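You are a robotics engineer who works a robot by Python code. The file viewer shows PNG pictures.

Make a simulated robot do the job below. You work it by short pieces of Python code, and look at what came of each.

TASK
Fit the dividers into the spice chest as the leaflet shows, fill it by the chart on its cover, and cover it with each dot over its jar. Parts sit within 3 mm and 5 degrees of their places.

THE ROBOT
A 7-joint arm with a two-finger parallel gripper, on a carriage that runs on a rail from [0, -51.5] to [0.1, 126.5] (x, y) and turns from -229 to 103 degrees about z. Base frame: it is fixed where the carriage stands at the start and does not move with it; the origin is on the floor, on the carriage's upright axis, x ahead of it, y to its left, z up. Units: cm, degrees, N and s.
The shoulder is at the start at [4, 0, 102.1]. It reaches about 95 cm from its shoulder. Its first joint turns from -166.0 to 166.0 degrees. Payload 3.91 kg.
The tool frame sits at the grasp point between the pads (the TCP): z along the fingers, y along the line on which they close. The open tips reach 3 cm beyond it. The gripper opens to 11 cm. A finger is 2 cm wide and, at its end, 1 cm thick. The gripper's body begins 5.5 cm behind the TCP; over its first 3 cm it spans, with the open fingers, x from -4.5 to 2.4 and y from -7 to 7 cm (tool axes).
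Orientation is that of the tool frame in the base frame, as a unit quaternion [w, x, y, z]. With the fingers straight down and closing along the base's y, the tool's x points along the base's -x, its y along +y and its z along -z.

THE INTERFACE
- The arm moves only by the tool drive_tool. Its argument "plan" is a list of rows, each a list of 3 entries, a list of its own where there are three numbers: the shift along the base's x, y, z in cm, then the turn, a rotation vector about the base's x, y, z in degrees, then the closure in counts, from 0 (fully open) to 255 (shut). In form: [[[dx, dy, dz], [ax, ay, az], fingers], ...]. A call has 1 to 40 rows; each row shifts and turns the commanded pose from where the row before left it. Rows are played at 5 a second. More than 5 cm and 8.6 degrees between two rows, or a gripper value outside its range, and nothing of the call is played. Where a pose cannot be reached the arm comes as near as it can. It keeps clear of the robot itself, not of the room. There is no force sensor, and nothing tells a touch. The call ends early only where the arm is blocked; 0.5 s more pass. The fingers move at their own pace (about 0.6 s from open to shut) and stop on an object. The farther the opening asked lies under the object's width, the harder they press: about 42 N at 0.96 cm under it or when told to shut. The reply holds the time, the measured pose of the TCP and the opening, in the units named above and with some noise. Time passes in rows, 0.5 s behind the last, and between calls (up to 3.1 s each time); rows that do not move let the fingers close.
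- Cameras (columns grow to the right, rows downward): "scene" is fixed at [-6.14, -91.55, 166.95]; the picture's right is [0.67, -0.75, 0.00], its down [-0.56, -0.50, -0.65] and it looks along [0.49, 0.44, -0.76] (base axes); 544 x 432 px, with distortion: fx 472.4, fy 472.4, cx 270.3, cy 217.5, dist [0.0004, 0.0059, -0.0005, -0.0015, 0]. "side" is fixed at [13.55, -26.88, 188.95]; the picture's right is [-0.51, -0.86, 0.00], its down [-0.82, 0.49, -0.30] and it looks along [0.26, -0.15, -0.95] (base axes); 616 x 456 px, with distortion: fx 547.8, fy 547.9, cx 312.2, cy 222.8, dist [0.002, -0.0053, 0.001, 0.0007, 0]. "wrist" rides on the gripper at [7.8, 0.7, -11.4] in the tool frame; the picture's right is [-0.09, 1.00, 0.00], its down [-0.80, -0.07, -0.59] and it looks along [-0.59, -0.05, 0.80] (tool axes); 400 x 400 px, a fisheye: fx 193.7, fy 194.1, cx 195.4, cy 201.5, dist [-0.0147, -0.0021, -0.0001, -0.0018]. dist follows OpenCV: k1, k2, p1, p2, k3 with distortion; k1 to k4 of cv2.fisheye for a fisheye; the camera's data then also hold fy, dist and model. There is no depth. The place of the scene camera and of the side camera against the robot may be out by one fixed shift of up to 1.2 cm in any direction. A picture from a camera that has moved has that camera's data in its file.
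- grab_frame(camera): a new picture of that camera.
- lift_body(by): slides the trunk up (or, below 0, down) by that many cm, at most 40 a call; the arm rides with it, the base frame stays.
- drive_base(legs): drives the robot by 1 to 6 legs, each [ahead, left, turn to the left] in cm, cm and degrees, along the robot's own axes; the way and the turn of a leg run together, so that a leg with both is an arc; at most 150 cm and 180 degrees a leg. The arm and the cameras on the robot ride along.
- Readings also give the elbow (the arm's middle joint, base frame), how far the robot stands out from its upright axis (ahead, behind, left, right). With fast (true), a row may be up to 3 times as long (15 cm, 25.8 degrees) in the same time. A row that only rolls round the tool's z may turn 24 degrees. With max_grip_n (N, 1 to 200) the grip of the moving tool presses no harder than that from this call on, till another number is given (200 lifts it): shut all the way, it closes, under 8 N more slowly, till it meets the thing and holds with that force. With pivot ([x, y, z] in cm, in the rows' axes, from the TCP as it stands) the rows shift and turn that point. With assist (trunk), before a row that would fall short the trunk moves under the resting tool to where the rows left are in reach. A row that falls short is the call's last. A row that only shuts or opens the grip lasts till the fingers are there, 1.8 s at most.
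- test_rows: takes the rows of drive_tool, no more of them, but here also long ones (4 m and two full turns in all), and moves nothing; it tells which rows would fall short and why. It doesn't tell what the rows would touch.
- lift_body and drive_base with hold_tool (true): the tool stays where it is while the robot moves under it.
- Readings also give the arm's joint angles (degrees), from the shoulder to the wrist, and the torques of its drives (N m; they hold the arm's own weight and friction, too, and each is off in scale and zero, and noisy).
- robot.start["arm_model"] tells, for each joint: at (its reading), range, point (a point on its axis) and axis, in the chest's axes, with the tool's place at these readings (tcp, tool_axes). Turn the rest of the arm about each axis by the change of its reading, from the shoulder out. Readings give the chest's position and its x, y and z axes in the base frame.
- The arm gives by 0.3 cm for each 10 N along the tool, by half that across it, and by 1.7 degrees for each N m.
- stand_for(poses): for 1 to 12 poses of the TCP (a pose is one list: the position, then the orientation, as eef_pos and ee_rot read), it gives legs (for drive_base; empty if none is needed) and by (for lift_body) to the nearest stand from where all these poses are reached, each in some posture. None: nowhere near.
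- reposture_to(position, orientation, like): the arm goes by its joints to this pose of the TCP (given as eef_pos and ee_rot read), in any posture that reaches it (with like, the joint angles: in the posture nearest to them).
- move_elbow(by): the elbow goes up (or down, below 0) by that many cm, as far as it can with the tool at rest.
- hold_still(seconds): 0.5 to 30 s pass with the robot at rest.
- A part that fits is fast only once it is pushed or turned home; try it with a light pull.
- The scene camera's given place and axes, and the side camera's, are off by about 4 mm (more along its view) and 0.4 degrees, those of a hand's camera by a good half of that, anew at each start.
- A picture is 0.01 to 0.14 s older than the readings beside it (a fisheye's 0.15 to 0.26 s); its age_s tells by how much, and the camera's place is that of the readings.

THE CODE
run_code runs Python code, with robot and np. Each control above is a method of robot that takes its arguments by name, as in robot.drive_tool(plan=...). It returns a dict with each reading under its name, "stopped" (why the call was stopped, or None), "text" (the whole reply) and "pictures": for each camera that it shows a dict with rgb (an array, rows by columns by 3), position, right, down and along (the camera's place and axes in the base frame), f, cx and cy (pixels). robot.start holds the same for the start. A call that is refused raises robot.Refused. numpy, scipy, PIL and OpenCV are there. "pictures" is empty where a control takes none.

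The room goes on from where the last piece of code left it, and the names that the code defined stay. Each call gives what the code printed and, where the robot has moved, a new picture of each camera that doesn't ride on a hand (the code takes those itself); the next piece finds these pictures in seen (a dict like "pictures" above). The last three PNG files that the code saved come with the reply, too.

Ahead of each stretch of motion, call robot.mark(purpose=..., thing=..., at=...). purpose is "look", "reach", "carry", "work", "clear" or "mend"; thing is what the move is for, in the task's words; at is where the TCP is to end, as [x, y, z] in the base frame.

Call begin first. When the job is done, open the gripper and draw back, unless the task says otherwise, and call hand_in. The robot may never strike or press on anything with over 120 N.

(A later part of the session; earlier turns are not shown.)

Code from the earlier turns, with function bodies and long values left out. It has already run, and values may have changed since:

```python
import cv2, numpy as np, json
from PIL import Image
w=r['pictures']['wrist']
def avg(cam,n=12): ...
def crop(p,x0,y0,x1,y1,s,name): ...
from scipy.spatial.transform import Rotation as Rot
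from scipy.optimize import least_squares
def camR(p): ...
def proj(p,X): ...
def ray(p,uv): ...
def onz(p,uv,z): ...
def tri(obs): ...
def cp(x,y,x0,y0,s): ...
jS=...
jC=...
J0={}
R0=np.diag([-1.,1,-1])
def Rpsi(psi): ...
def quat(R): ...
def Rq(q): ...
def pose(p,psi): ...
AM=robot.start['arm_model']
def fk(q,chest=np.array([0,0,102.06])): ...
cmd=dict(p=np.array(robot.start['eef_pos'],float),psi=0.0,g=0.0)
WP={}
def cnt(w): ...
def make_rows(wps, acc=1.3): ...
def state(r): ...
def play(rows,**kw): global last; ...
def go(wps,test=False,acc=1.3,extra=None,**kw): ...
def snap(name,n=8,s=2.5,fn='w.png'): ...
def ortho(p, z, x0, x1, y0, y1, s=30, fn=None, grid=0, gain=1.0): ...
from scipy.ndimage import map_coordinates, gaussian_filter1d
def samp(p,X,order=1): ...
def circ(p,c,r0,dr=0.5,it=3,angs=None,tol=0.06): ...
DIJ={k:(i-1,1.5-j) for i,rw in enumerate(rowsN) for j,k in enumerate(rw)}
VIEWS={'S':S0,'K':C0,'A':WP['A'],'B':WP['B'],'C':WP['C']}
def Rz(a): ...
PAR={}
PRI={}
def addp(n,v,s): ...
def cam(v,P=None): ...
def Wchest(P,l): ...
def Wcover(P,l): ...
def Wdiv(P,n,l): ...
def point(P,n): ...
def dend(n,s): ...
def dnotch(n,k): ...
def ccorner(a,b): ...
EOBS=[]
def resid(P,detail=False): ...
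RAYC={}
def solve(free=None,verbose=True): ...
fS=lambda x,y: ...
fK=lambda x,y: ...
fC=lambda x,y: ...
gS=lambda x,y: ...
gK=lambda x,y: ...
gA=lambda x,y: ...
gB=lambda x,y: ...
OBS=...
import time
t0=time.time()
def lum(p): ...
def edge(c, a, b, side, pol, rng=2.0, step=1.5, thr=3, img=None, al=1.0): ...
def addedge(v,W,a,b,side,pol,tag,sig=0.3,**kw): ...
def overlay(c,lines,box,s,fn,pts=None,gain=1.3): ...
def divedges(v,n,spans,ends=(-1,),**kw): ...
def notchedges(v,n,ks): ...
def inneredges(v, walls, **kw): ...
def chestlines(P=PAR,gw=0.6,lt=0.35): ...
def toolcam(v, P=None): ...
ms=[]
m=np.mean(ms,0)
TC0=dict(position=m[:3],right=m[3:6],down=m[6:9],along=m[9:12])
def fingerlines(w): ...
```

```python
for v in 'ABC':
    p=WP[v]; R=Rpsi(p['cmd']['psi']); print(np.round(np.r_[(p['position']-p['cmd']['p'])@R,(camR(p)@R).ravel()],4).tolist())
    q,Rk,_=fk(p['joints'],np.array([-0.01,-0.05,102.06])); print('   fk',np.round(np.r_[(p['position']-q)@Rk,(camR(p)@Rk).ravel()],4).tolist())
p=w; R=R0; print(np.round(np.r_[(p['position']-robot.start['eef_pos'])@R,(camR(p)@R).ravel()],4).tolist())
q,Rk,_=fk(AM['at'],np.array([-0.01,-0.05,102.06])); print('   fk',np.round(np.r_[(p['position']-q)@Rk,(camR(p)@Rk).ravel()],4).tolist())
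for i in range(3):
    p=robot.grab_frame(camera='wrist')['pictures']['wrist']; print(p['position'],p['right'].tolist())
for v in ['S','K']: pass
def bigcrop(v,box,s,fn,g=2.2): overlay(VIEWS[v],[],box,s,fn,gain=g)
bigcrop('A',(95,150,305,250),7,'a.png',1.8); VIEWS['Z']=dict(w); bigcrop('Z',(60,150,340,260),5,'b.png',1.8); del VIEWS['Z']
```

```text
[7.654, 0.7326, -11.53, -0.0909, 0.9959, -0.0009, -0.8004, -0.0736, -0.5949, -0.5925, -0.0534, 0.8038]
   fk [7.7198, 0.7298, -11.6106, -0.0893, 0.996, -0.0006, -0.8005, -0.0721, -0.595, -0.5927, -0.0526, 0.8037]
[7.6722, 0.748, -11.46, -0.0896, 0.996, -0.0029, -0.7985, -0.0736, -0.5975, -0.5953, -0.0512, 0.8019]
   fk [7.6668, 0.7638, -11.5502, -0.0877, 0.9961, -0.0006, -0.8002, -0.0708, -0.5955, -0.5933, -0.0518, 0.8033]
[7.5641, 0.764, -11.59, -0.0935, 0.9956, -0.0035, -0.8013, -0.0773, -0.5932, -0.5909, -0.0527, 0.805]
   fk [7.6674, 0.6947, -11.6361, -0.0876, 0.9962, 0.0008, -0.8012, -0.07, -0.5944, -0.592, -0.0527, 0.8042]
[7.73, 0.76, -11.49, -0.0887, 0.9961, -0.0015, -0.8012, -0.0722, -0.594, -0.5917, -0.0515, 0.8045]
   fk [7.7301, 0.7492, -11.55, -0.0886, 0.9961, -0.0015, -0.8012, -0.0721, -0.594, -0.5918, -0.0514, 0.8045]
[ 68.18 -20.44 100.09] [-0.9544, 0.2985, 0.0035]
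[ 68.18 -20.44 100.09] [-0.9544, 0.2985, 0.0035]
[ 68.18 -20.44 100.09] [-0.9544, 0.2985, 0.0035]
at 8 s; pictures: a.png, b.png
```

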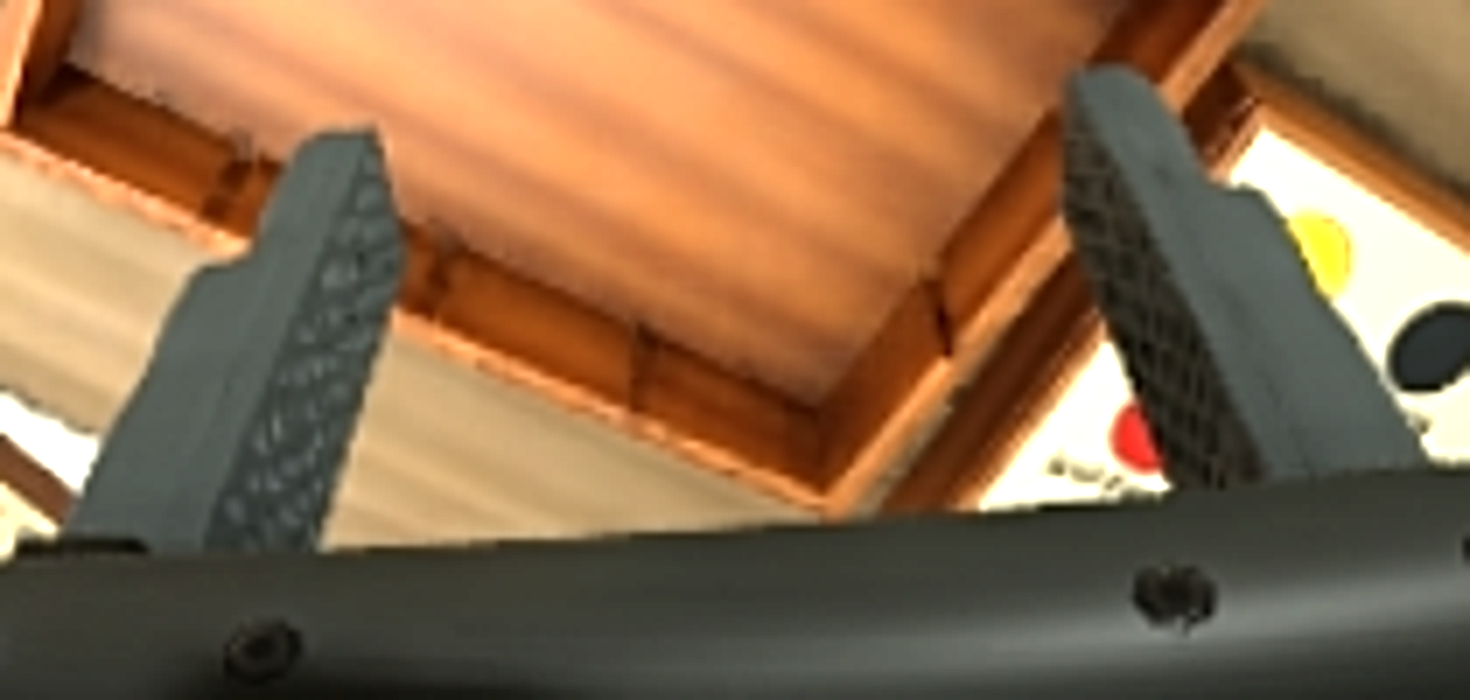

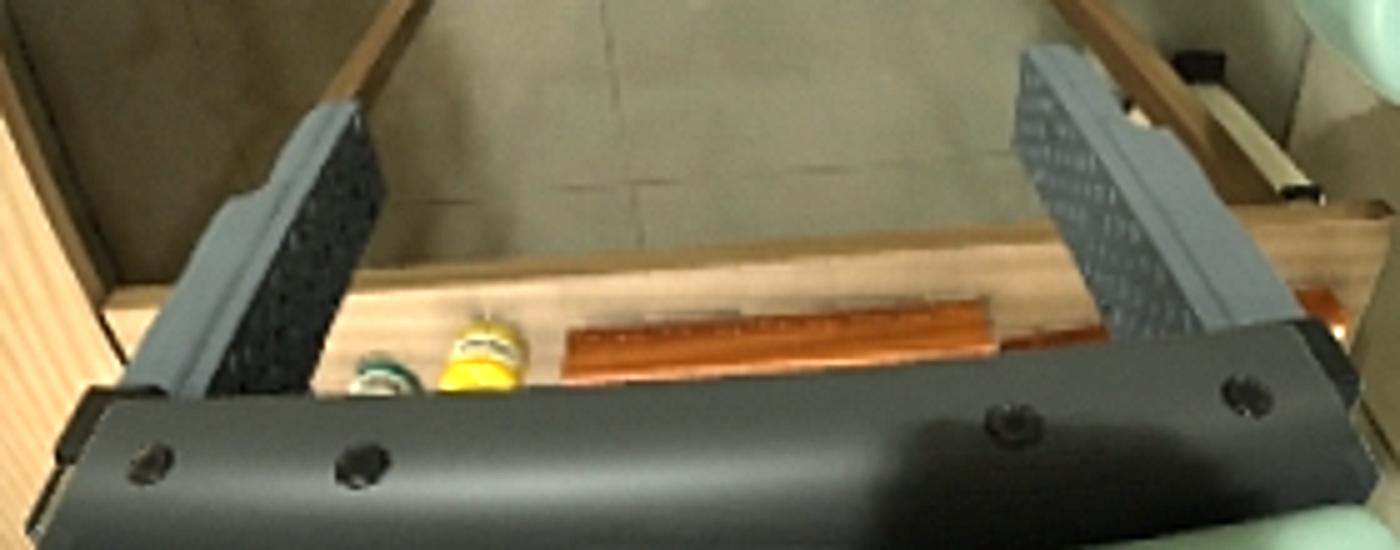

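```python
mR=np.mean([camR(WP[v])@Rq(WP[v]['q']) for v in 'ABC']+[camR(w)@R0],0)
TC0=dict(position=np.array([7.68,0.72,-11.51]),right=mR[0],down=mR[1],along=mR[2])
VIEWS['T']=dict(WP['C'],**TC0)
addp('ftip',[0.9,0,3],[.3,.05,.15]); addp('fstep',[1,1.7,1],[.3,1,1]); addp('fbk',[-0.9,0,3],[.3,.05,.15])
addp('scr1',[2.4,3,-6],[.1,2,2]); addp('scr2',[2.4,5,-6],[.1,2,2])
def fpt(n,s,wd): return lambda P: np.array([P[n][0],s*(wd/2+P[n][1]),P[n][2]])
for wd,o,s,d in [(2.42,(140,145),10,dict(ftip=((415,203),(740,170)),fstep=((190,400),(975,338)))),
                 (6.02,(110,145),7,dict(ftip=((352,155),(880,108)),fstep=((188,290),(1065,228)))),
                 (8.0,(95,150),7,dict(ftip=((375,128),(1070,70)),fstep=((197,270),(1260,190)),fbk=((405,250),(1062,205)))),
                 (11.0,(60,150),5,dict(ftip=((357,100),(1024,47)),fstep=((228,200),(1170,130)),fbk=((386,190),(1016,148))))]:
    for n,(a,b) in d.items():
        OBS+=[('T',fpt(n,-1,wd),cp(*a,*o,s),0.5),('T',fpt(n,1,wd),cp(*b,*o,s),0.5)]
for n,(a,b) in dict(scr1=((362,465),(1014,424)),scr2=((151,464),(1246,395))).items():
    OBS+=[('T',fpt(n,-1,0),cp(*a,60,150,5),0.4),('T',fpt(n,1,0),cp(*b,60,150,5),0.4)]
solve()
print([e.round(1).tolist() for v,t,e in resid(PAR,True) if v=='T'])
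```

```text
mount [-0.252, -0.223, 0.31, -0.298, -0.181, 0.006] +- [0.02, 0.11, 0.11, 0.09, 0.09, 0.07]
cS [0.575, 0.25, -0.32, -0.376, -0.086, -0.233] +- [0.27, 0.32, 0.19, 0.15, 0.13, 0.09]
cK [0.266, 0.822, 0.417, 0.007, -0.02, -0.042] +- [0.24, 0.22, 0.25, 0.09, 0.11, 0.08]
cA [0.018, 0.001, 0.016, 0.028, -0.036, -0.01] +- [0.03, 0.03, 0.03, 0.07, 0.06, 0.06]
cB [-0.019, -0.022, -0.012, -0.017, 0.0, 0.001] +- [0.03, 0.03, 0.03, 0.06, 0.06, 0.06]
cC [0.002, 0.021, -0.006, -0.045, 0.01, 0.009] +- [0.03, 0.03, 0.03, 0.07, 0.07, 0.06]
cover [43.858, -10.926, 79.572, 4.223] +- [0.06, 0.08, 0.13, 0.09]
pitch [6.053] +- [0.01]
chest [41.789, -39.644, 80.598, 0.05] +- [0.07, 0.08, 0.14, 0.1]
inner [8.867, 11.882] +- [0.03, 0.03]
dz [80.069] +- [0.13]
dlen [12.136, 9.181] +- [0.03, 0.03]
dth [0.494] +- [0.01]
L1 [72.798, -12.628, -11.917] +- [0.06, 0.1, 0.14]
S1 [69.85, -11.961, -11.882] +- [0.05, 0.1, 0.12]
S2 [66.884, -11.346, -11.815] +- [0.05, 0.1, 0.15]
L2 [63.917, -10.8, -11.848] +- [0.05, 0.09, 0.11]
S3 [60.97, -10.111, -11.832] +- [0.05, 0.09, 0.13]
nw [0.633] +- [0.03]
ftip [1.048, 0.069, 2.93] +- [0.11, 0.03, 0.12]
fstep [0.96, 1.49, 0.217] +- [0.11, 0.04, 0.15]
fbk [-0.749, 0.043, 2.909] +- [0.12, 0.04, 0.12]
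scr1 [2.395, 2.498, -6.363] +- [0.09, 0.06, 0.16]
scr2 [2.392, 4.547, -6.361] +- [0.09, 0.11, 0.16]
chi2/n 0.10645657480442176
[[0.4, -0.6], [-0.3, 0.2], [0.5, -0.2], [-0.1, 0.1], [-0.2, -0.3], [0.2, 0.4], [-1.4, 0.7], [0.1, -0.1], [-0.0, -0.2], [-0.1, 0.2], [0.0, -0.2], [0.2, -0.3], [0.3, 0.8], [-0.1, 0.1], [0.4, 0.1], [0.3, 0.2], [0.2, 0.2], [-0.5, -0.0], [-0.1, -0.0], [-0.1, -1.1], [-0.0, -0.2], [0.0, 0.1], [-0.0, -0.1], [-0.0, 0.1]]
at 8 s; pictures: none, as the robot has not moved
```

```python
def tcp_of(v):
    # TCP pose implied by the camera's given pose
    p=VIEWS[v]; R=camR(p).T@camR(VIEWS['T']); return p['position']-R@TC0['position'],R
def newview(n,nf=16,**kw):
    p=snap(n,nf,**kw); VIEWS[n]=p; addp('c'+n,[0]*6,[.035]*3+[.08]*3)
    t,R=tcp_of(n); print('cam-tcp',t,'err',t-cmd['p'],'rot',Rot.from_matrix(R@Rpsi(cmd['psi']).T).as_rotvec(degrees=True)); return p
robot.mark(purpose='reach',thing='first long divider',at=[72.8,-12.63,81.6])
go([dict(p=[72.8,-12.63,85.3],psi=78.3,w=2.2,r=1.5,v=2.5),dict(p=[72.8,-12.63,81.6],v=1.5)])
newview('D')
def divlines(n,P=PAR,W=None):
    k=0 if n[0]=='L' else 1; l=P['dlen'][k]; t=P['dth'][0]/2; W=W or (lambda q:Wdiv(P,n,q))
    c=[[t,l,0],[t,-l,0],[-t,-l,0],[-t,l,0]]; L=[(W(c[i]),W(c[(i+1)%4])) for i in range(4)]
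    if k==0: L+=[(W([-t,j*P['pitch'][0]+e*.33,0]),W([t,j*P['pitch'][0]+e*.33,0])) for j in (-1,0,1) for e in (-1,1)]
    return L
overlay(cam('D'),sum([divlines(n) for n in ['L1','S1','S2','L2','S3']],[]),(130,0,380,235),5,'a.png')
```

```text
t 9.2 stop None pos [ 72.76 -12.64  81.57] err [-0.04 -0.01 -0.03] psi 78.3 roterr [-0.07  0.09 -0.16] w 2.15
   q [11.6, 65.0, 2.9, 51.5, -3.0, 63.6, -87.1] tau [0.72, -26.2, 0.28, -7.7, -0.08, -0.18, -0.13] chest [-0.0, -0.05, 102.06]
cam-tcp [ 72.92 -12.72  81.58] err [ 0.12 -0.09 -0.02] rot [-0.02  0.07 -0.09]
at 9 s; pictures: scene, side, w.png, a.png
```

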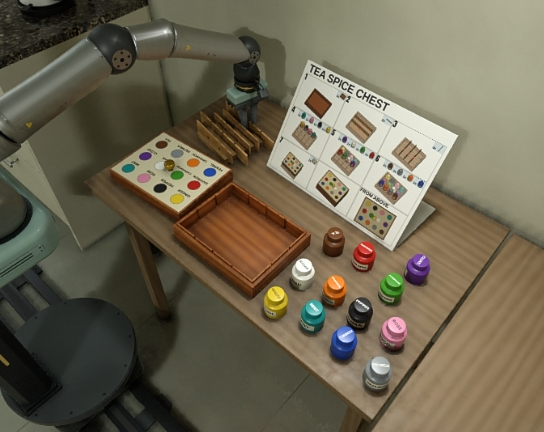

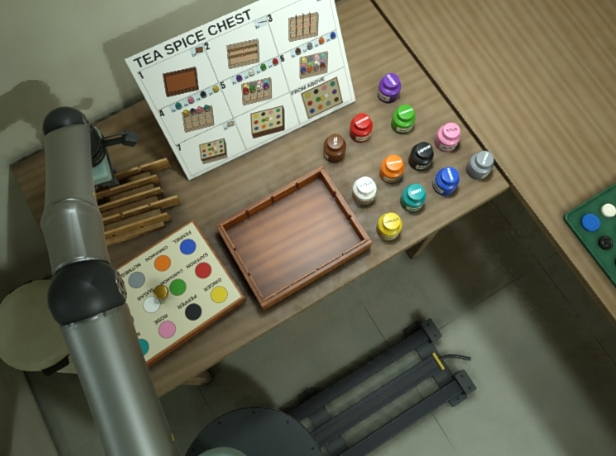

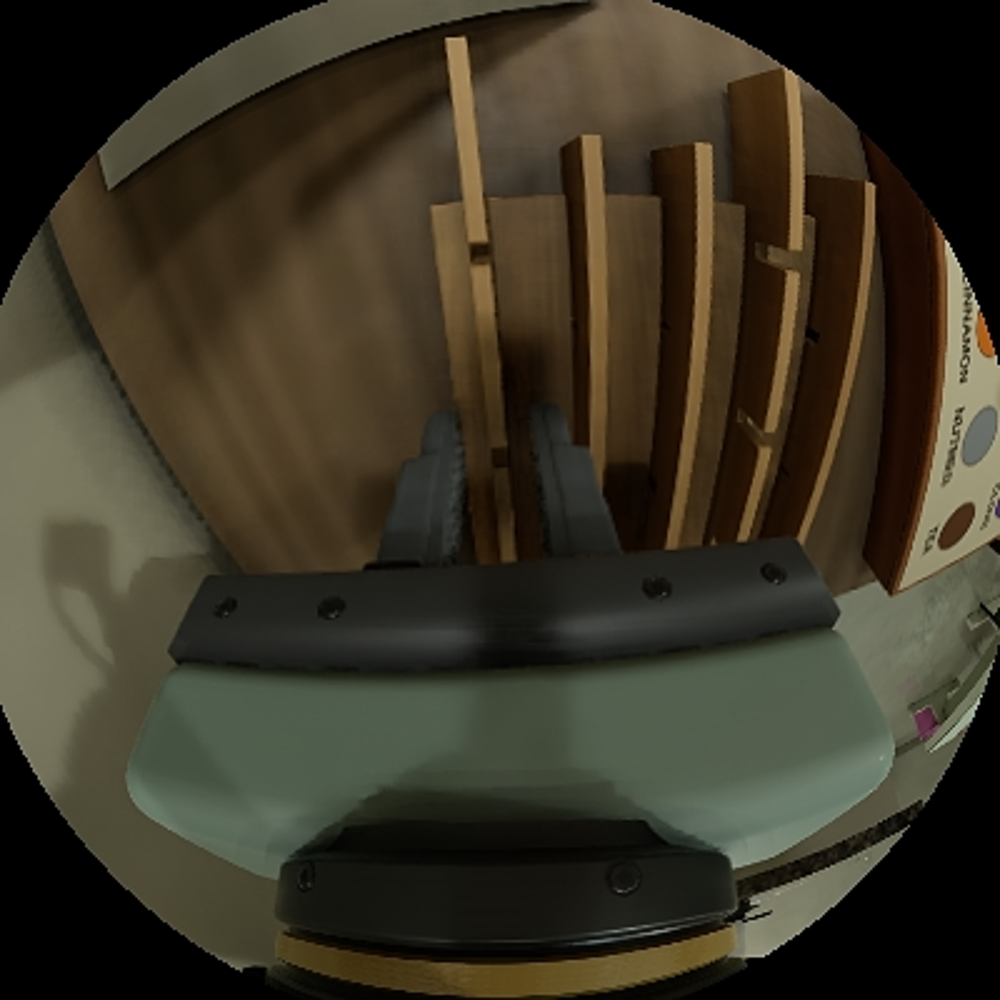

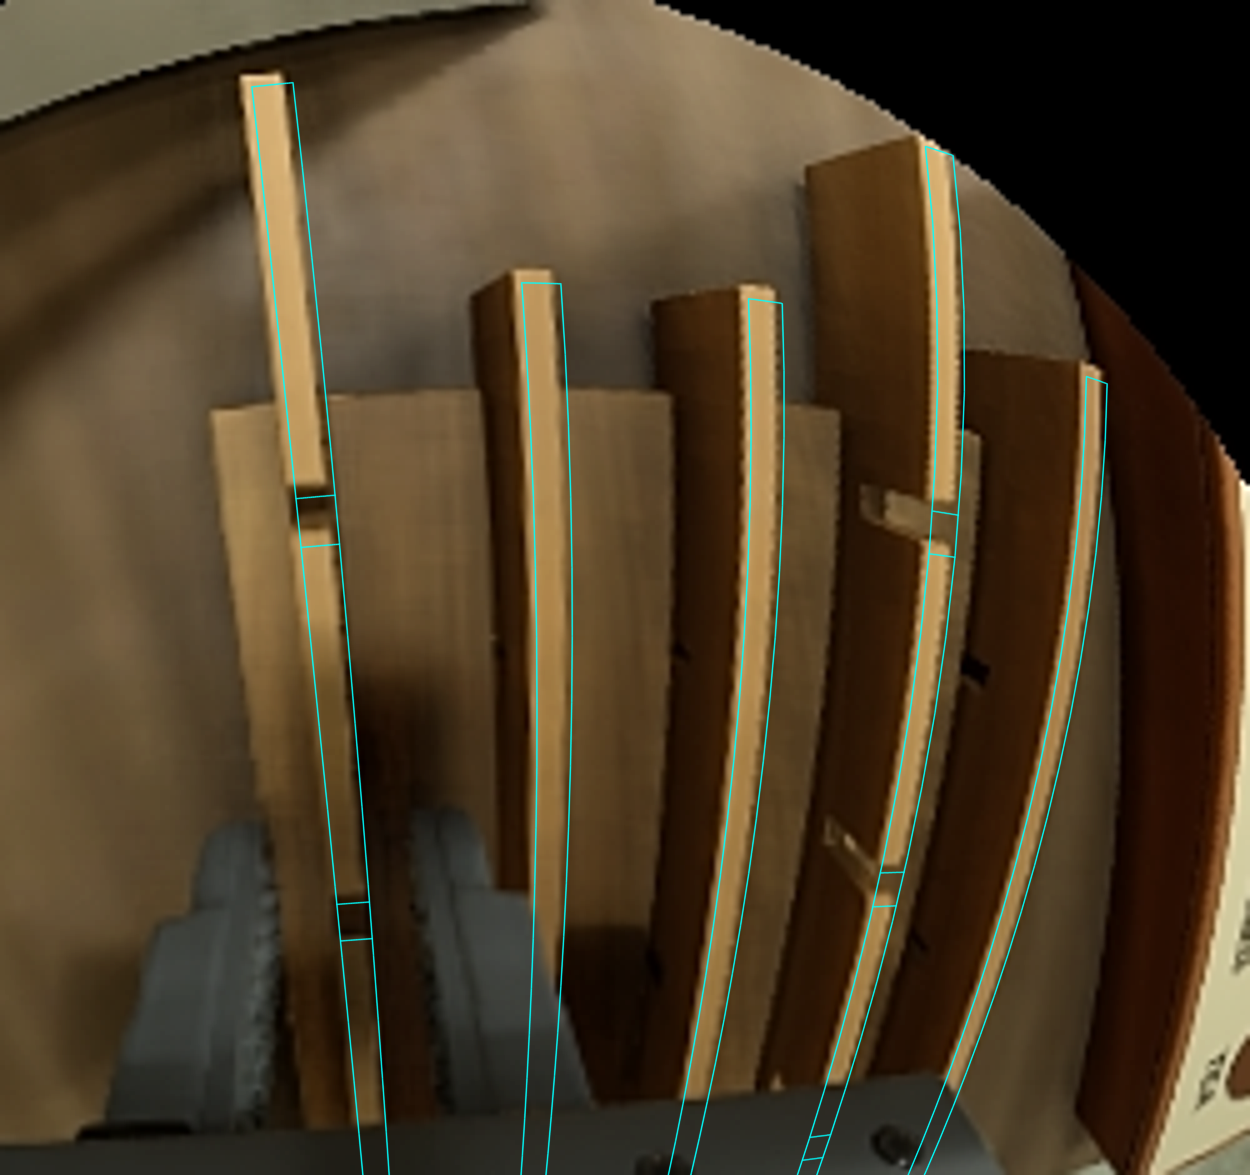

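```python
RAW={}
def fuse(v,ch=None):
    p=WP[v]
    if v not in RAW: RAW[v]={k:np.array(p[k]) for k in ('position','right','down','along')}
    raw=RAW[v]; Rc=camR(raw).T@camR(TC0); tc=raw['position']-Rc@TC0['position']
    tf,Rf,_=fk(p['joints'],CH); Rf=Rot.from_matrix(Rf).as_matrix(); Rc0=Rpsi(p['cmd']['psi'])
    es=[Rot.from_matrix(R@Rc0.T).as_rotvec(degrees=True) for R in (Rc,Rq(p['q']),Rf)]
    c=p['cmd']['p']; print(v,'cam',tc-c,'eef',p['eef']-c,'fk',tf-c,'| rot',*es)
    t=(tc+p['eef']+c)/3; R=Rot.from_rotvec(np.mean(es,0),degrees=True).as_matrix()@Rc0
    p['position']=t+R@TC0['position']; p['right'],p['down'],p['along']=camR(TC0)@R.T; VIEWS[v]=p; p['tcp']=t; p['R']=R
CH=np.array([-0.01,-0.05,102.12])
for v in 'ABCD': fuse(v)
def newview(n,nf=16,**kw):
    p=snap(n,nf,**kw); RAW.pop(n,None); fuse(n); addp('c'+n,[0]*6,[.04]*3+[.07]*3); return p
for v in 'ABCD': addp('c'+v,[0]*6,[.04]*3+[.07]*3)
def drop(f):
    global EOBS
    for e in EOBS:
        if f(e): RAYC.pop(id(e[2]),None)
    EOBS=[e for e in EOBS if not f(e)]
for it in range(2):
    drop(lambda e:e[0]=='D'); kw=dict(rng=3.0 if it==0 else 1.5)
    divedges('D','L1',[(-11.8,-6.6),(-5.4,-0.6)],**kw); divedges('D','S1',[(-8.8,-3),(-3,-1)],**kw); divedges('D','S2',[(-8.8,-3),(-3,2)],**kw)
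    divedges('D','L2',[(-11,-6.6),(-5.4,-0.6),(0.6,4.4)],(),**kw); divedges('D','S3',[(-8.8,-3),(-3,3)],**kw)
    if it: notchedges('D','L1',[-1,0]); notchedges('D','L2',[-1,0])
    solve(verbose=it==1)
def intool(v,X):
    c=cam(v); T=cam('T'); return (np.asarray(X)-c['position'])@camR(c).T@camR(T)+T['position']
print(intool('D',[Wdiv(PAR,'L1',[0,s,0]) for s in (-12,0,12)]))
```

```text
A cam [0.03 0.01 0.02] eef [-0.03  0.11 -0.12] fk [ 0.06  0.03 -0.02] | rot [-0.   -0.04 -0.15] [ 0.    0.   -0.09] [ 0.01  0.02 -0.1 ]
B cam [-0.    0.06 -0.02] eef [-0.05 -0.03  0.04] fk [ 0.02  0.02 -0.01] | rot [ 0.23 -0.05 -0.07] [ 0.16 -0.04 -0.1 ] [ 0.19  0.02 -0.11]
C cam [-0.01  0.1   0.07] eef [-0.06  0.06  0.11] fk [-0.06  0.1   0.  ] | rot [-0.05  0.15 -0.29] [ 0.02  0.16 -0.34] [-0.01  0.26 -0.34]
D cam [ 0.12 -0.09 -0.02] eef [-0.04 -0.01 -0.03] fk [-0.03 -0.02  0.  ] | rot [-0.02  0.07 -0.09] [-0.07  0.09 -0.16] [-0.05  0.05 -0.24]
chi2/n 0.08105257153347888
mount [-0.244, -0.174, 0.35, -0.317, -0.207, 0.049] +- [0.02, 0.1, 0.11, 0.08, 0.08, 0.06]
cS [0.535, 0.269, -0.13, -0.37, -0.09, -0.187] +- [0.27, 0.32, 0.18, 0.15, 0.13, 0.08]
cK [0.186, 0.809, 0.608, 0.018, 0.007, -0.007] +- [0.23, 0.22, 0.24, 0.09, 0.11, 0.08]
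cA [0.002, 0.009, 0.001, 0.009, -0.067, -0.004] +- [0.04, 0.03, 0.04, 0.06, 0.06, 0.05]
cB [-0.014, -0.034, 0.005, -0.02, 0.004, -0.009] +- [0.03, 0.03, 0.03, 0.06, 0.05, 0.05]
cC [0.002, -0.006, -0.021, -0.003, 0.019, -0.034] +- [0.03, 0.03, 0.03, 0.06, 0.05, 0.05]
cover [43.892, -10.941, 79.605, 4.177] +- [0.05, 0.08, 0.13, 0.09]
pitch [6.043] +- [0.01]
chest [41.796, -39.605, 80.629, 0.002] +- [0.07, 0.08, 0.13, 0.09]
inner [8.858, 11.853] +- [0.02, 0.02]
dz [80.108] +- [0.13]
dlen [12.11, 9.161] +- [0.03, 0.02]
dth [0.491] +- [0.0]
L1 [72.765, -12.659, -11.891] +- [0.04, 0.1, 0.11]
S1 [69.833, -11.998, -11.915] +- [0.04, 0.09, 0.1]
S2 [66.879, -11.39, -11.879] +- [0.04, 0.09, 0.12]
L2 [63.92, -10.832, -11.886] +- [0.04, 0.09, 0.1]
S3 [60.978, -10.156, -11.866] +- [0.04, 0.09, 0.11]
nw [0.632] +- [0.02]
ftip [0.982, 0.068, 2.925] +- [0.11, 0.03, 0.12]
fstep [0.9, 1.484, 0.205] +- [0.11, 0.04, 0.15]
fbk [-0.812, 0.041, 2.901] +- [0.12, 0.04, 0.12]
scr1 [2.38, 2.475, -6.408] +- [0.09, 0.06, 0.16]
scr2 [2.385, 4.497, -6.413] +- [0.09, 0.11, 0.16]
cD [0.006, 0.038, 0.015, -0.017, 0.0, 0.068] +- [0.03, 0.03, 0.03, 0.06, 0.06, 0.06]
chi2/n 0.08548119326122702
[[ 12.05   0.05   1.5 ]
 [  0.05   0.06   1.49]
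 [-11.95   0.06   1.48]]
at 9 s; pictures: none, as the robot has not moved
```

```python
def fuse(v,quiet=False):
    p=WP[v]
    if v not in RAW: RAW[v]={k:np.array(p[k]) for k in ('position','right','down','along')}
    raw=RAW[v]; Rc=camR(raw).T@camR(TC0); tc=raw['position']-Rc@TC0['position']
    tf,Rf,_=fk(p['joints'],p.get('CH',CH0)); Rf=Rot.from_matrix(Rf).as_matrix(); Rc0=Rpsi(p['cmd']['psi'])
    es=[Rot.from_matrix(R@Rc0.T).as_rotvec(degrees=True) for R in (Rc,Rq(p['q']),Rf)]
    c=p['cmd']['p']
    if not quiet: print(v,'cam',tc-c,'eef',p['eef']-c,'fk',tf-c,'| rot',*es)
    t=0.25*tc+0.25*p['eef']+0.5*tf; R=Rot.from_rotvec(np.mean(es,0),degrees=True).as_matrix()@Rc0
    p['position']=t+R@TC0['position']; p['right'],p['down'],p['along']=camR(TC0)@R.T; VIEWS[v]=p; p['tcp']=t; p['R']=R
CH0=CH.copy()
for v in 'ABCD': fuse(v,True)
robot.mark(purpose='reach',thing='first long divider',at=[72.8,-12.63,81.6])
r=play([[[0,0,0],[0,0,0],255]])
assert 0.15<r['width']<0.7
wps=[dict(p=[72.8,-12.63,88.3],v=2.5,r=2),dict(p=[61,-14,88.8],psi=81,r=6),dict(p=[46,-37.5,88.5],psi=90,r=2.5),dict(p=[44.82,-39.6,86.6],psi=90.15,v=2)]
robot.mark(purpose='carry',thing='first long divider',at=[44.82,-39.6,82.1])
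go(wps)
newview('E')
overlay(cam('E'),chestlines(),(70,0,330,235),5,'a.png')
```

```text
t 9.8 stop None pos [ 72.86 -12.56  81.59] err [ 0.06  0.07 -0.01] psi 78.3 roterr [-0.07  0.09 -0.16] w 0.4
   q [11.6, 64.9, 2.9, 51.5, -3.0, 63.7, -87.1] tau [0.63, -26.01, 0.29, -8.52, -0.07, -0.05, -0.13] chest [-0.01, -0.05, 102.06]
t 13.4 stop None pos [ 44.75 -39.54  86.57] err [-0.07  0.06 -0.03] psi 90.15 roterr [-0.16 -0.16 -0.31] w 0.4
   q [46.5, 40.5, 3.4, 91.8, -2.8, 47.5, -131.9] tau [0.38, -20.81, 0.33, -7.35, -0.05, -0.15, -0.06] chest [-0.01, -0.06, 102.07]
E cam [ 0.04 -0.01 -0.04] eef [-0.07  0.06 -0.03] fk [0.01 0.04 0.07] | rot [-0.09 -0.35 -0.14] [-0.16 -0.16 -0.31] [-0.09 -0.3  -0.28]
at 13 s; pictures: scene, side, w.png, a.png
```

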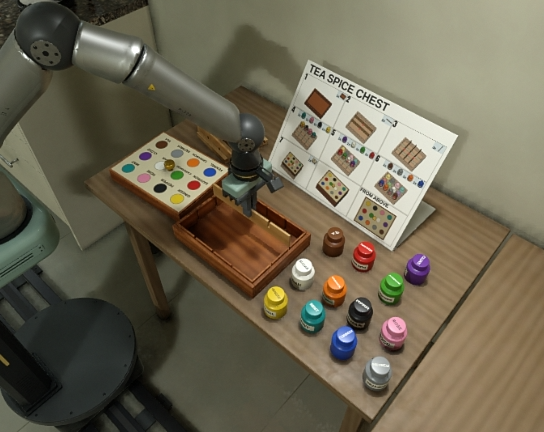

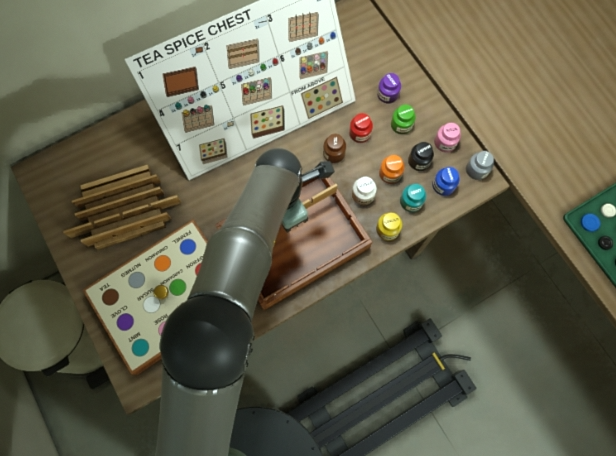

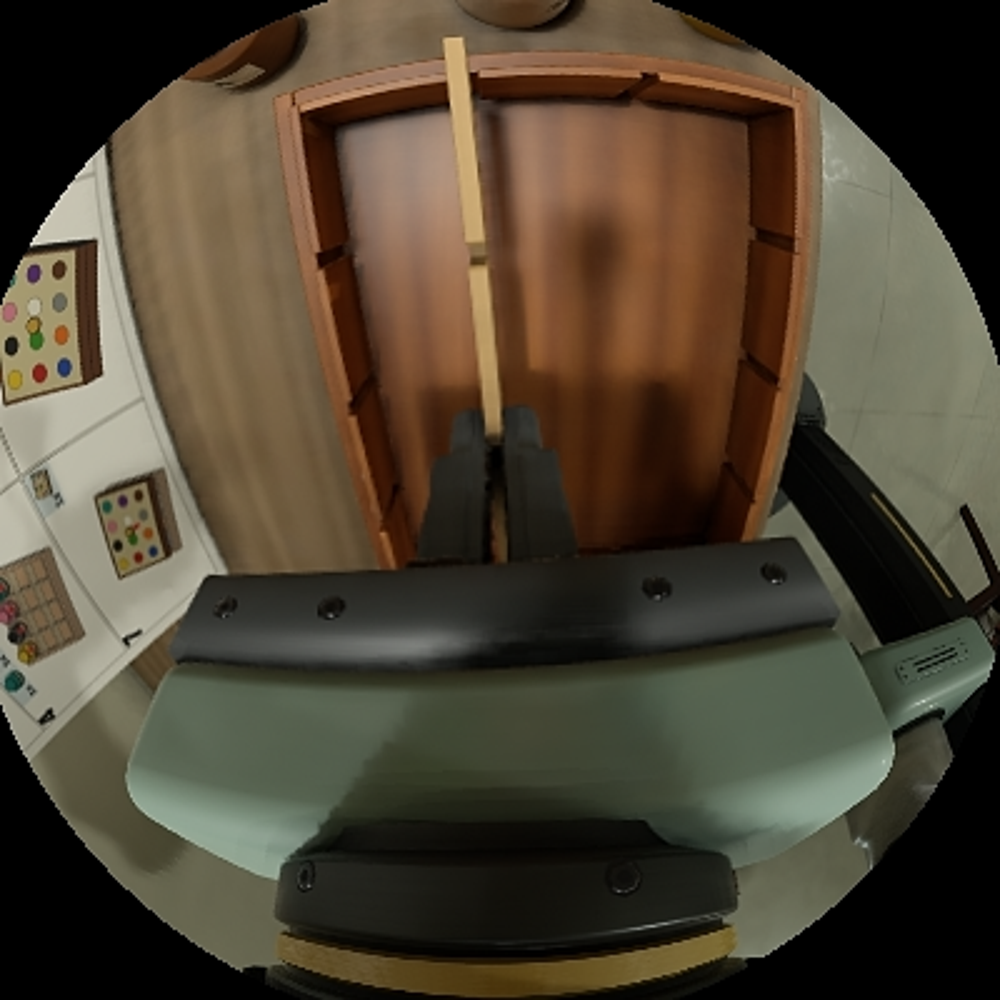

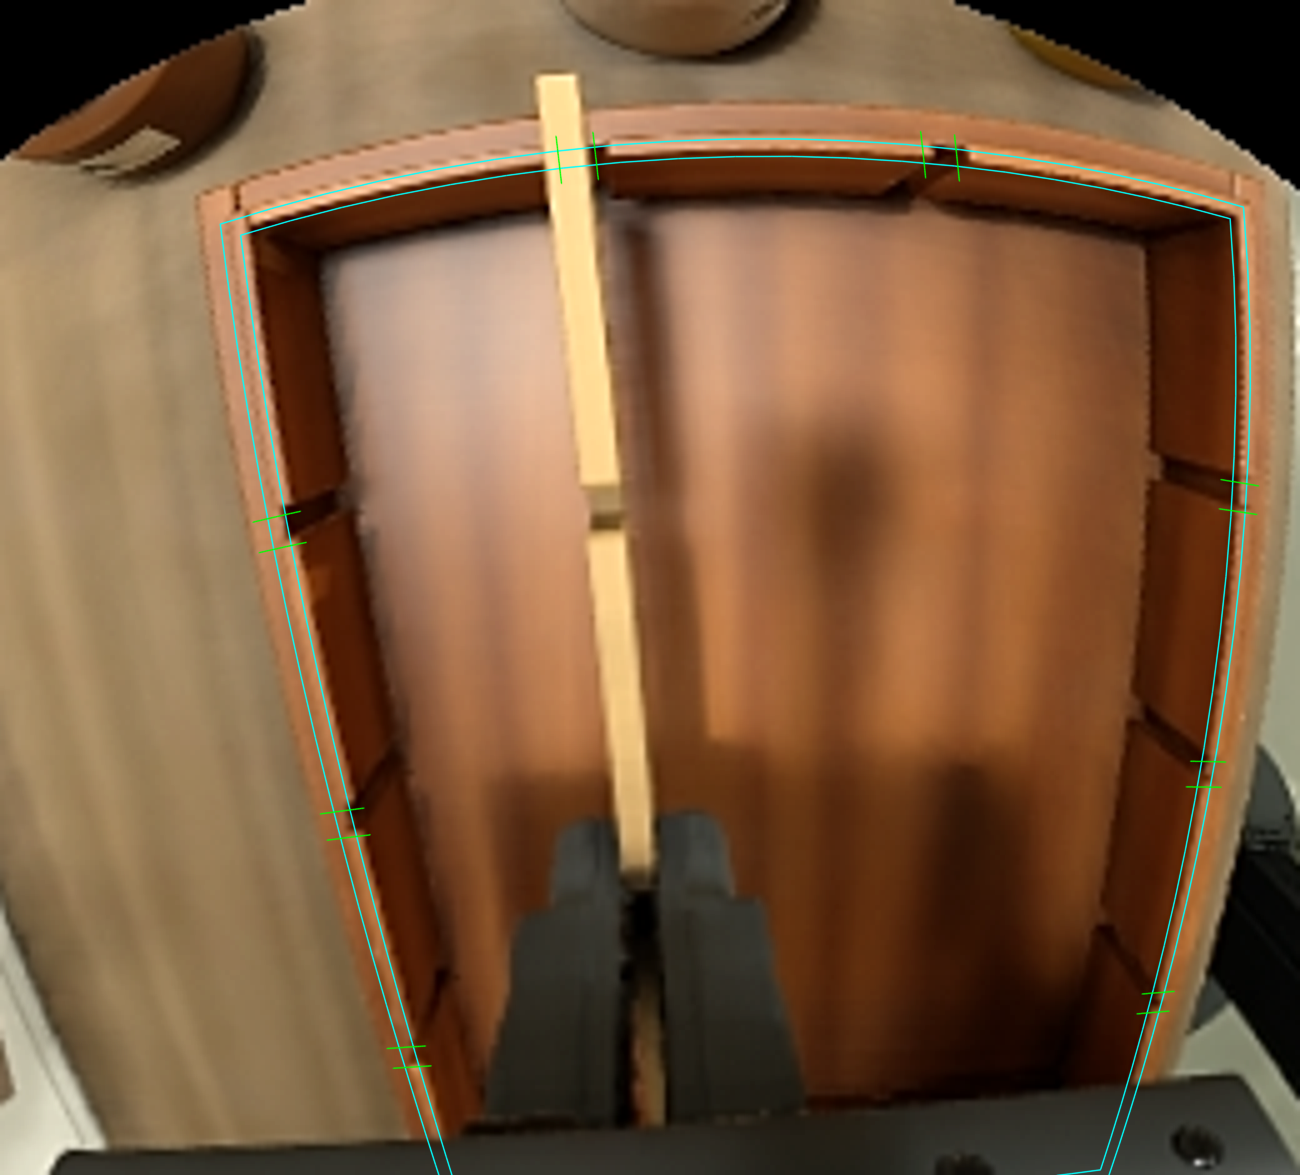

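```python
addp('gw',0.62,0.2)
def grooveedges(v,lst,**kw):
    # lst of (wall axis, wall sign, k, e)
    for ax,s,k,e in lst:
        if ax=='y': addedge(v,Wchest,lambda P,s=s,k=k,e=e:[k*P['pitch'][0]+e*P['gw'][0]/2,s*(P['inner'][1]+.08),0],lambda P,s=s,k=k,e=e:[k*P['pitch'][0]+e*P['gw'][0]/2,s*(P['inner'][1]+.27),0],[e,0,0],1,'gr%s%d %g %d'%(ax,s,k,e),al=0.2,sig=0.45,**kw)
        else: addedge(v,Wchest,lambda P,s=s,k=k,e=e:[s*(P['inner'][0]+.08),k*P['pitch'][0]+e*P['gw'][0]/2,0],lambda P,s=s,k=k,e=e:[s*(P['inner'][0]+.27),k*P['pitch'][0]+e*P['gw'][0]/2,0],[0,e,0],1,'gr%s%d %g %d'%(ax,s,k,e),al=0.2,sig=0.45,**kw)
def Wheld(P,h,l):
    x,y,z,pit,yaw=P[h]; l=np.asarray(l,float)
    # divider frame (x across, y along, z up) -> tool frame
    q=np.stack([-l[...,1],-l[...,0],-l[...,2]],-1)
    return q@(Rz(yaw)@Rot.from_euler('y',pit,degrees=True).as_matrix()).T+[x,y,z]
def heldfit(v,h,kind,z0=1.5):
    addp(h,[0,0,z0,0,0],[.3,.02,.04,.15,.08]); tv='T'+v; VIEWS[tv]=dict(VIEWS[v],**TC0); k=0 if kind=='L' else 1
    W=lambda P,l:Wheld(P,h,l)
    for s in (-1,1):
        for y0,y1 in ([(-11.9,-6.6),(-5.4,-1.6)] if k==0 else [(-8.9,-5),(-5,-1.6)]):
            addedge(tv,W,lambda P,s=s,y0=y0:[s*P['dth'][0]/2,y0,0],lambda P,s=s,y1=y1:[s*P['dth'][0]/2,y1,0],[s,0,0],-1,h+'side%d'%s,rng=2.5)
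    addedge(tv,W,lambda P:[-.15,-P['dlen'][k],0],lambda P:[.15,-P['dlen'][k],0],[0,-1,0],-1,h+'end',al=.3,rng=3)
    if k==0: addedge(tv,W,lambda P:[-.15,-P['pitch'][0]+P['nw'][0]/2,0],lambda P:[.15,-P['pitch'][0]+P['nw'][0]/2,0],[0,1,0],1,h+'notch',al=.3,sig=.5,rng=3)
def seg(v,ax,s,spans,**kw):
    for y0,y1 in spans:
        if ax=='x': addedge(v,Wchest,lambda P,y0=y0:[s*P['inner'][0],y0,0],lambda P,y1=y1:[s*P['inner'][0],y1,0],[s,0,0],1,'in'+ax+str(s),**kw)
        else: addedge(v,Wchest,lambda P,y0=y0:[y0,s*P['inner'][1],0],lambda P,y1=y1:[y1,s*P['inner'][1],0],[0,s,0],1,'in'+ax+str(s),**kw)
for it in range(2):
    drop(lambda e:e[0] in('E','TE')); rg=3 if it==0 else 1.5
    seg('E','x',1,[(-11.3,-6.6),(-5.4,-.6),(.6,5.4)],rng=rg); seg('E','x',-1,[(-11.3,-6.6),(-5.4,-.6),(.6,5.4),(6.6,10)],rng=rg); seg('E','y',-1,[(-8.3,-3.6),(-2.4,2.4),(4.2,8.3)],rng=rg)
    grooveedges('E',[('y',-1,-.5,-1),('y',-1,-.5,1),('y',-1,.5,-1),('x',1,-1,1),('x',1,-1,-1),('x',-1,-1,1),('x',-1,-1,-1),('x',1,0,1),('x',-1,0,1)],rng=rg)
    heldfit('E','h1','L')
    if it==0: grooveedges('B',[('x',1,k,e) for k in(-1,0,1) for e in (-1,1)]+[('y',1,k,e) for k in(-.5,.5) for e in (-1,1)],rng=1.5); grooveedges('A',[('y',-1,k,e) for k in(-.5,.5) for e in (-1,1)],rng=1.5)
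    solve(verbose=it==1)
def report(vs,th=0.0): print([(v,t,round(float(e.mean()),2)) for v,t,e in resid(PAR,True) if isinstance(t,str) and v in vs and abs(e.mean())>th])
report(['E','TE']); report(['A','B','C','D'],0.35)
def fromtool(v,X):
    c=cam(v); T=cam('T'); return (np.asarray(X)-T['position'])@camR(T).T@camR(c)+c['position']
def inchest(X): c=PAR['chest']; return (np.asarray(X)-c[:3])@Rz(c[3])
print(inchest(fromtool('E',Wheld(PAR,'h1',[[0,s*PAR['dlen'][0],-3.8] for s in (-1,0,1)]))).round(3).tolist())
overlay(cam('E'),chestlines(gw=PAR['gw'][0]),(100,5,330,125),6,'a.png',np.concatenate([e[2] for e in EOBS if e[0] in('E','TE')]))
KE=avg('scene',12); crop(KE,170,140,320,300,7,'b.png')
```

```text
chi2/n 0.0966699979395178
mount [-0.248, -0.232, 0.264, -0.312, -0.212, 0.029] +- [0.01, 0.07, 0.07, 0.07, 0.06, 0.05]
cS [0.672, 0.284, -0.267, -0.364, -0.085, -0.177] +- [0.25, 0.31, 0.15, 0.15, 0.12, 0.06]
cK [0.165, 0.886, 0.415, 0.013, 0.036, -0.016] +- [0.22, 0.19, 0.21, 0.09, 0.11, 0.07]
cA [-0.015, -0.015, -0.042, 0.046, -0.111, 0.022] +- [0.03, 0.03, 0.03, 0.06, 0.05, 0.05]
cB [-0.012, -0.056, -0.017, 0.014, 0.003, 0.026] +- [0.03, 0.03, 0.03, 0.06, 0.05, 0.05]
cC [-0.007, -0.021, -0.041, 0.014, 0.017, -0.033] +- [0.03, 0.03, 0.03, 0.06, 0.05, 0.05]
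cover [43.822, -11.027, 79.605, 4.17] +- [0.04, 0.06, 0.07, 0.07]
pitch [6.049] +- [0.01]
chest [41.714, -39.726, 80.663, -0.027] +- [0.04, 0.06, 0.08, 0.06]
inner [8.86, 11.86] +- [0.02, 0.02]
dz [80.117] +- [0.07]
dlen [12.122, 9.166] +- [0.02, 0.02]
dth [0.491] +- [0.0]
L1 [72.725, -12.744, -11.88] +- [0.04, 0.07, 0.09]
S1 [69.789, -12.085, -11.905] +- [0.03, 0.07, 0.09]
S2 [66.833, -11.478, -11.872] +- [0.03, 0.07, 0.1]
L2 [63.872, -10.917, -11.882] +- [0.03, 0.07, 0.08]
S3 [60.928, -10.244, -11.865] +- [0.04, 0.07, 0.1]
nw [0.632] +- [0.02]
ftip [1.072, 0.072, 2.91] +- [0.08, 0.03, 0.1]
fstep [0.99, 1.491, 0.185] +- [0.08, 0.04, 0.12]
fbk [-0.729, 0.048, 2.892] +- [0.09, 0.04, 0.11]
scr1 [2.396, 2.513, -6.369] +- [0.09, 0.05, 0.11]
scr2 [2.397, 4.57, -6.37] +- [0.09, 0.09, 0.11]
cD [0.007, 0.035, 0.031, -0.019, -0.005, 0.069] +- [0.03, 0.03, 0.03, 0.06, 0.06, 0.05]
cE [-0.042, 0.056, 0.065, -0.085, 0.013, -0.066] +- [0.03, 0.03, 0.03, 0.06, 0.06, 0.06]
gw [0.675] +- [0.02]
h1 [0.16, -0.011, 1.504, -0.017, 0.012] +- [0.07, 0.01, 0.04, 0.15, 0.06]
chi2/n 0.0867801336607279
[('E', 'inx1', -0.05), ('E', 'inx1', -0.0), ('E', 'inx1', 0.1), ('E', 'inx-1', 0.01), ('E', 'inx-1', -0.0), ('E', 'inx-1', -0.09), ('E', 'inx-1', 0.13), ('E', 'iny-1', -0.01), ('E', 'iny-1', 0.04), ('E', 'iny-1', 0.01), ('E', 'gry-1 -0.5 -1', 0.11), ('E', 'gry-1 -0.5 1', 0.37), ('E', 'gry-1 0.5 -1', 0.25), ('E', 'grx1 -1 1', -0.13), ('E', 'grx1 -1 -1', 0.06), ('E', 'grx-1 -1 1', 0.27), ('E', 'grx-1 -1 -1', -0.46), ('E', 'grx1 0 1', 0.06), ('E', 'grx-1 0 1', -0.16), ('TE', 'h1side-1', 0.11), ('TE', 'h1side-1', -0.04), ('TE', 'h1side1', -0.17), ('TE', 'h1side1', 0.13), ('TE', 'h1end', -0.0), ('TE', 'h1notch', 0.02)]
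[('A', 'pt_jyellow', -0.72), ('A', 'pt_jteal', -0.55), ('A', 'pt_jwhite', -0.85), ('C', 'L2notch', 0.43), ('D', 'L1notch', 0.36), ('D', 'L1notch', -1.11), ('B', 'gry1 -0.5 1', -0.4), ('A', 'gry-1 -0.5 -1', -0.42)]
[[3.187, -12.025, 0.647], [3.191, 0.096, 0.643], [3.196, 12.218, 0.64]]
at 13 s; pictures: a.png, b.png
```

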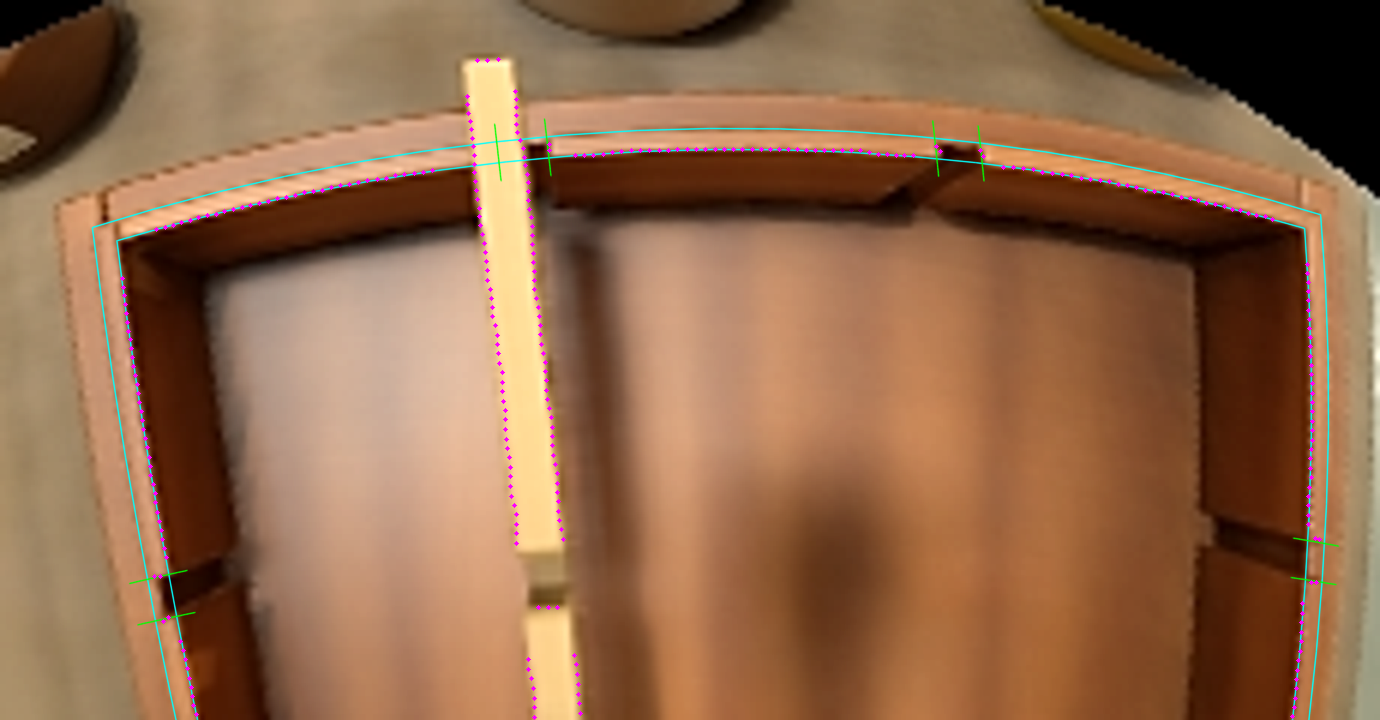

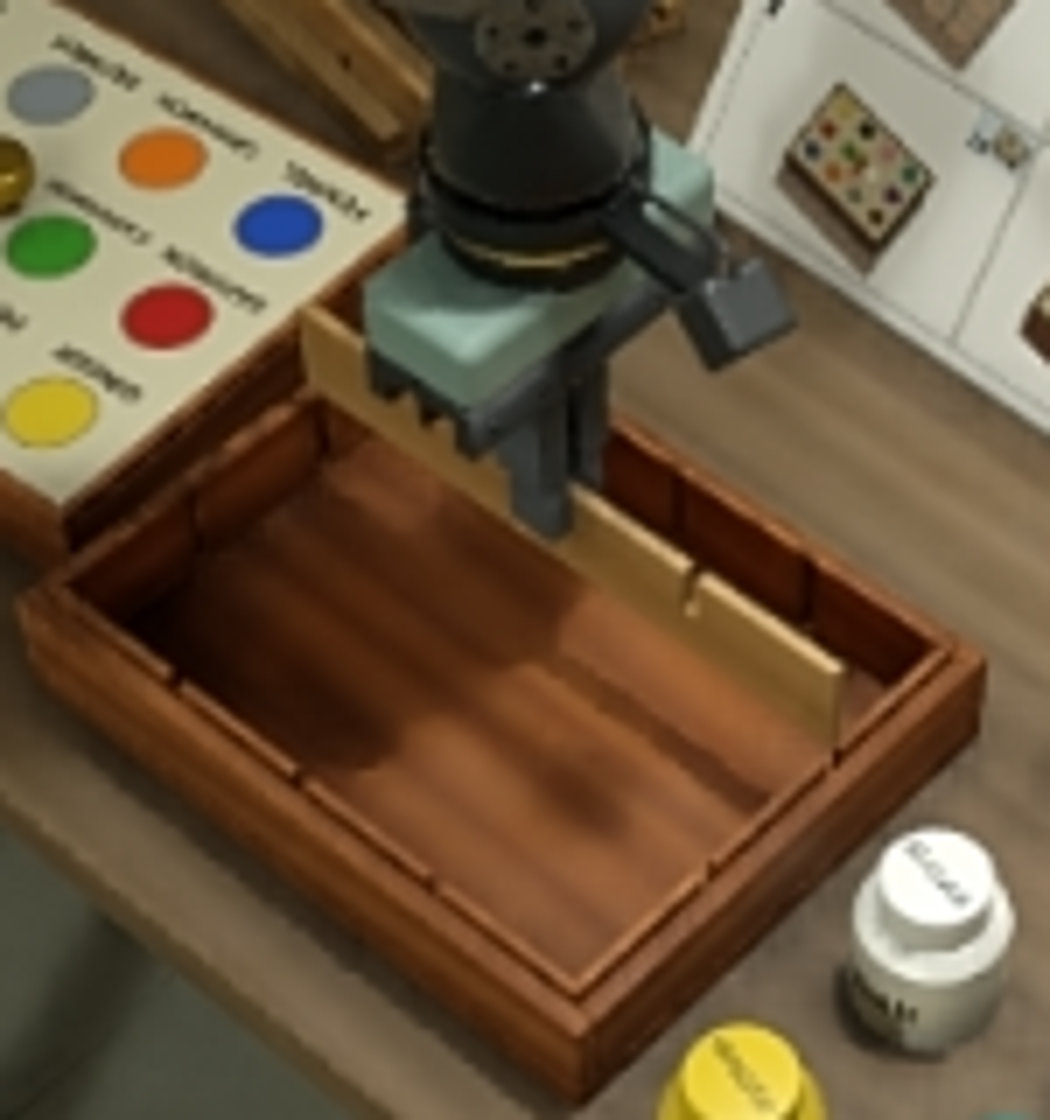

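```python
def chestview(v,specs,grooves,free=None):
    for it in range(2):
        drop(lambda e:e[0]==v); rg=2.5 if it==0 else 1.5
        for ax,s,sp in specs: seg(v,ax,s,sp,rng=rg)
        grooveedges(v,grooves,rng=rg); solve(free or ['c'+v],verbose=False)
    print('c'+v,PAR['c'+v].round(3))
def heldpos(v,h,k):
    X=inchest(fromtool(v,Wheld(PAR,h,[[0,s*PAR['dlen'][k],-3.8] for s in (-1,0,1)]))); print(X.round(3).tolist()); return X
SPE=[('x',1,[(-11.3,-6.6),(-5.4,-.6),(.6,4.4)]),('x',-1,[(-11.3,-6.6),(-5.4,-.6),(.6,5.4),(6.6,9)]),('y',-1,[(-8.3,-3.6),(-2.4,2.4),(4.2,8.3)])]
GRE=[('y',-1,-.5,-1),('y',-1,-.5,1),('y',-1,.5,-1),('x',1,-1,1),('x',1,-1,-1),('x',-1,-1,1),('x',-1,-1,-1),('x',1,0,1),('x',-1,0,1)]
go([dict(p=cmd['p']+[-0.165,-0.095,-0.35],v=0.6)])
newview('F',fn=None); addp('cF',[0]*6,[.1]*3+[.07]*3)
chestview('F',SPE,GRE); heldpos('F','h1',0)
overlay(cam('F'),chestlines(gw=PAR['gw'][0]),(140,5,280,65),9,'a.png')
```

```text
t 13.9 stop None pos [ 44.68 -39.59  86.23] err [ 0.02  0.1  -0.02] psi 90.15 roterr [-0.16 -0.16 -0.31] w 0.4
   q [46.6, 40.8, 3.4, 91.9, -2.9, 47.1, -132.0] tau [0.97, -21.26, 0.44, -6.9, -0.04, -0.13, -0.14] chest [-0.01, -0.06, 102.07]
F cam [ 0.09 -0.04  0.04] eef [ 0.02  0.1  -0.02] fk [0.09 0.06 0.07] | rot [-0.13 -0.29 -0.27] [-0.16 -0.16 -0.31] [-0.13 -0.27 -0.21]
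chi2/n 0.07752379885139656
chi2/n 0.07723211705176684
cF [-0.01  0.09 -0.1  -0.02  0.03 -0.02]
[[3.039, -12.197, 0.486], [3.053, -0.076, 0.465], [3.067, 12.046, 0.443]]
at 14 s; pictures: scene, side, a.png
```

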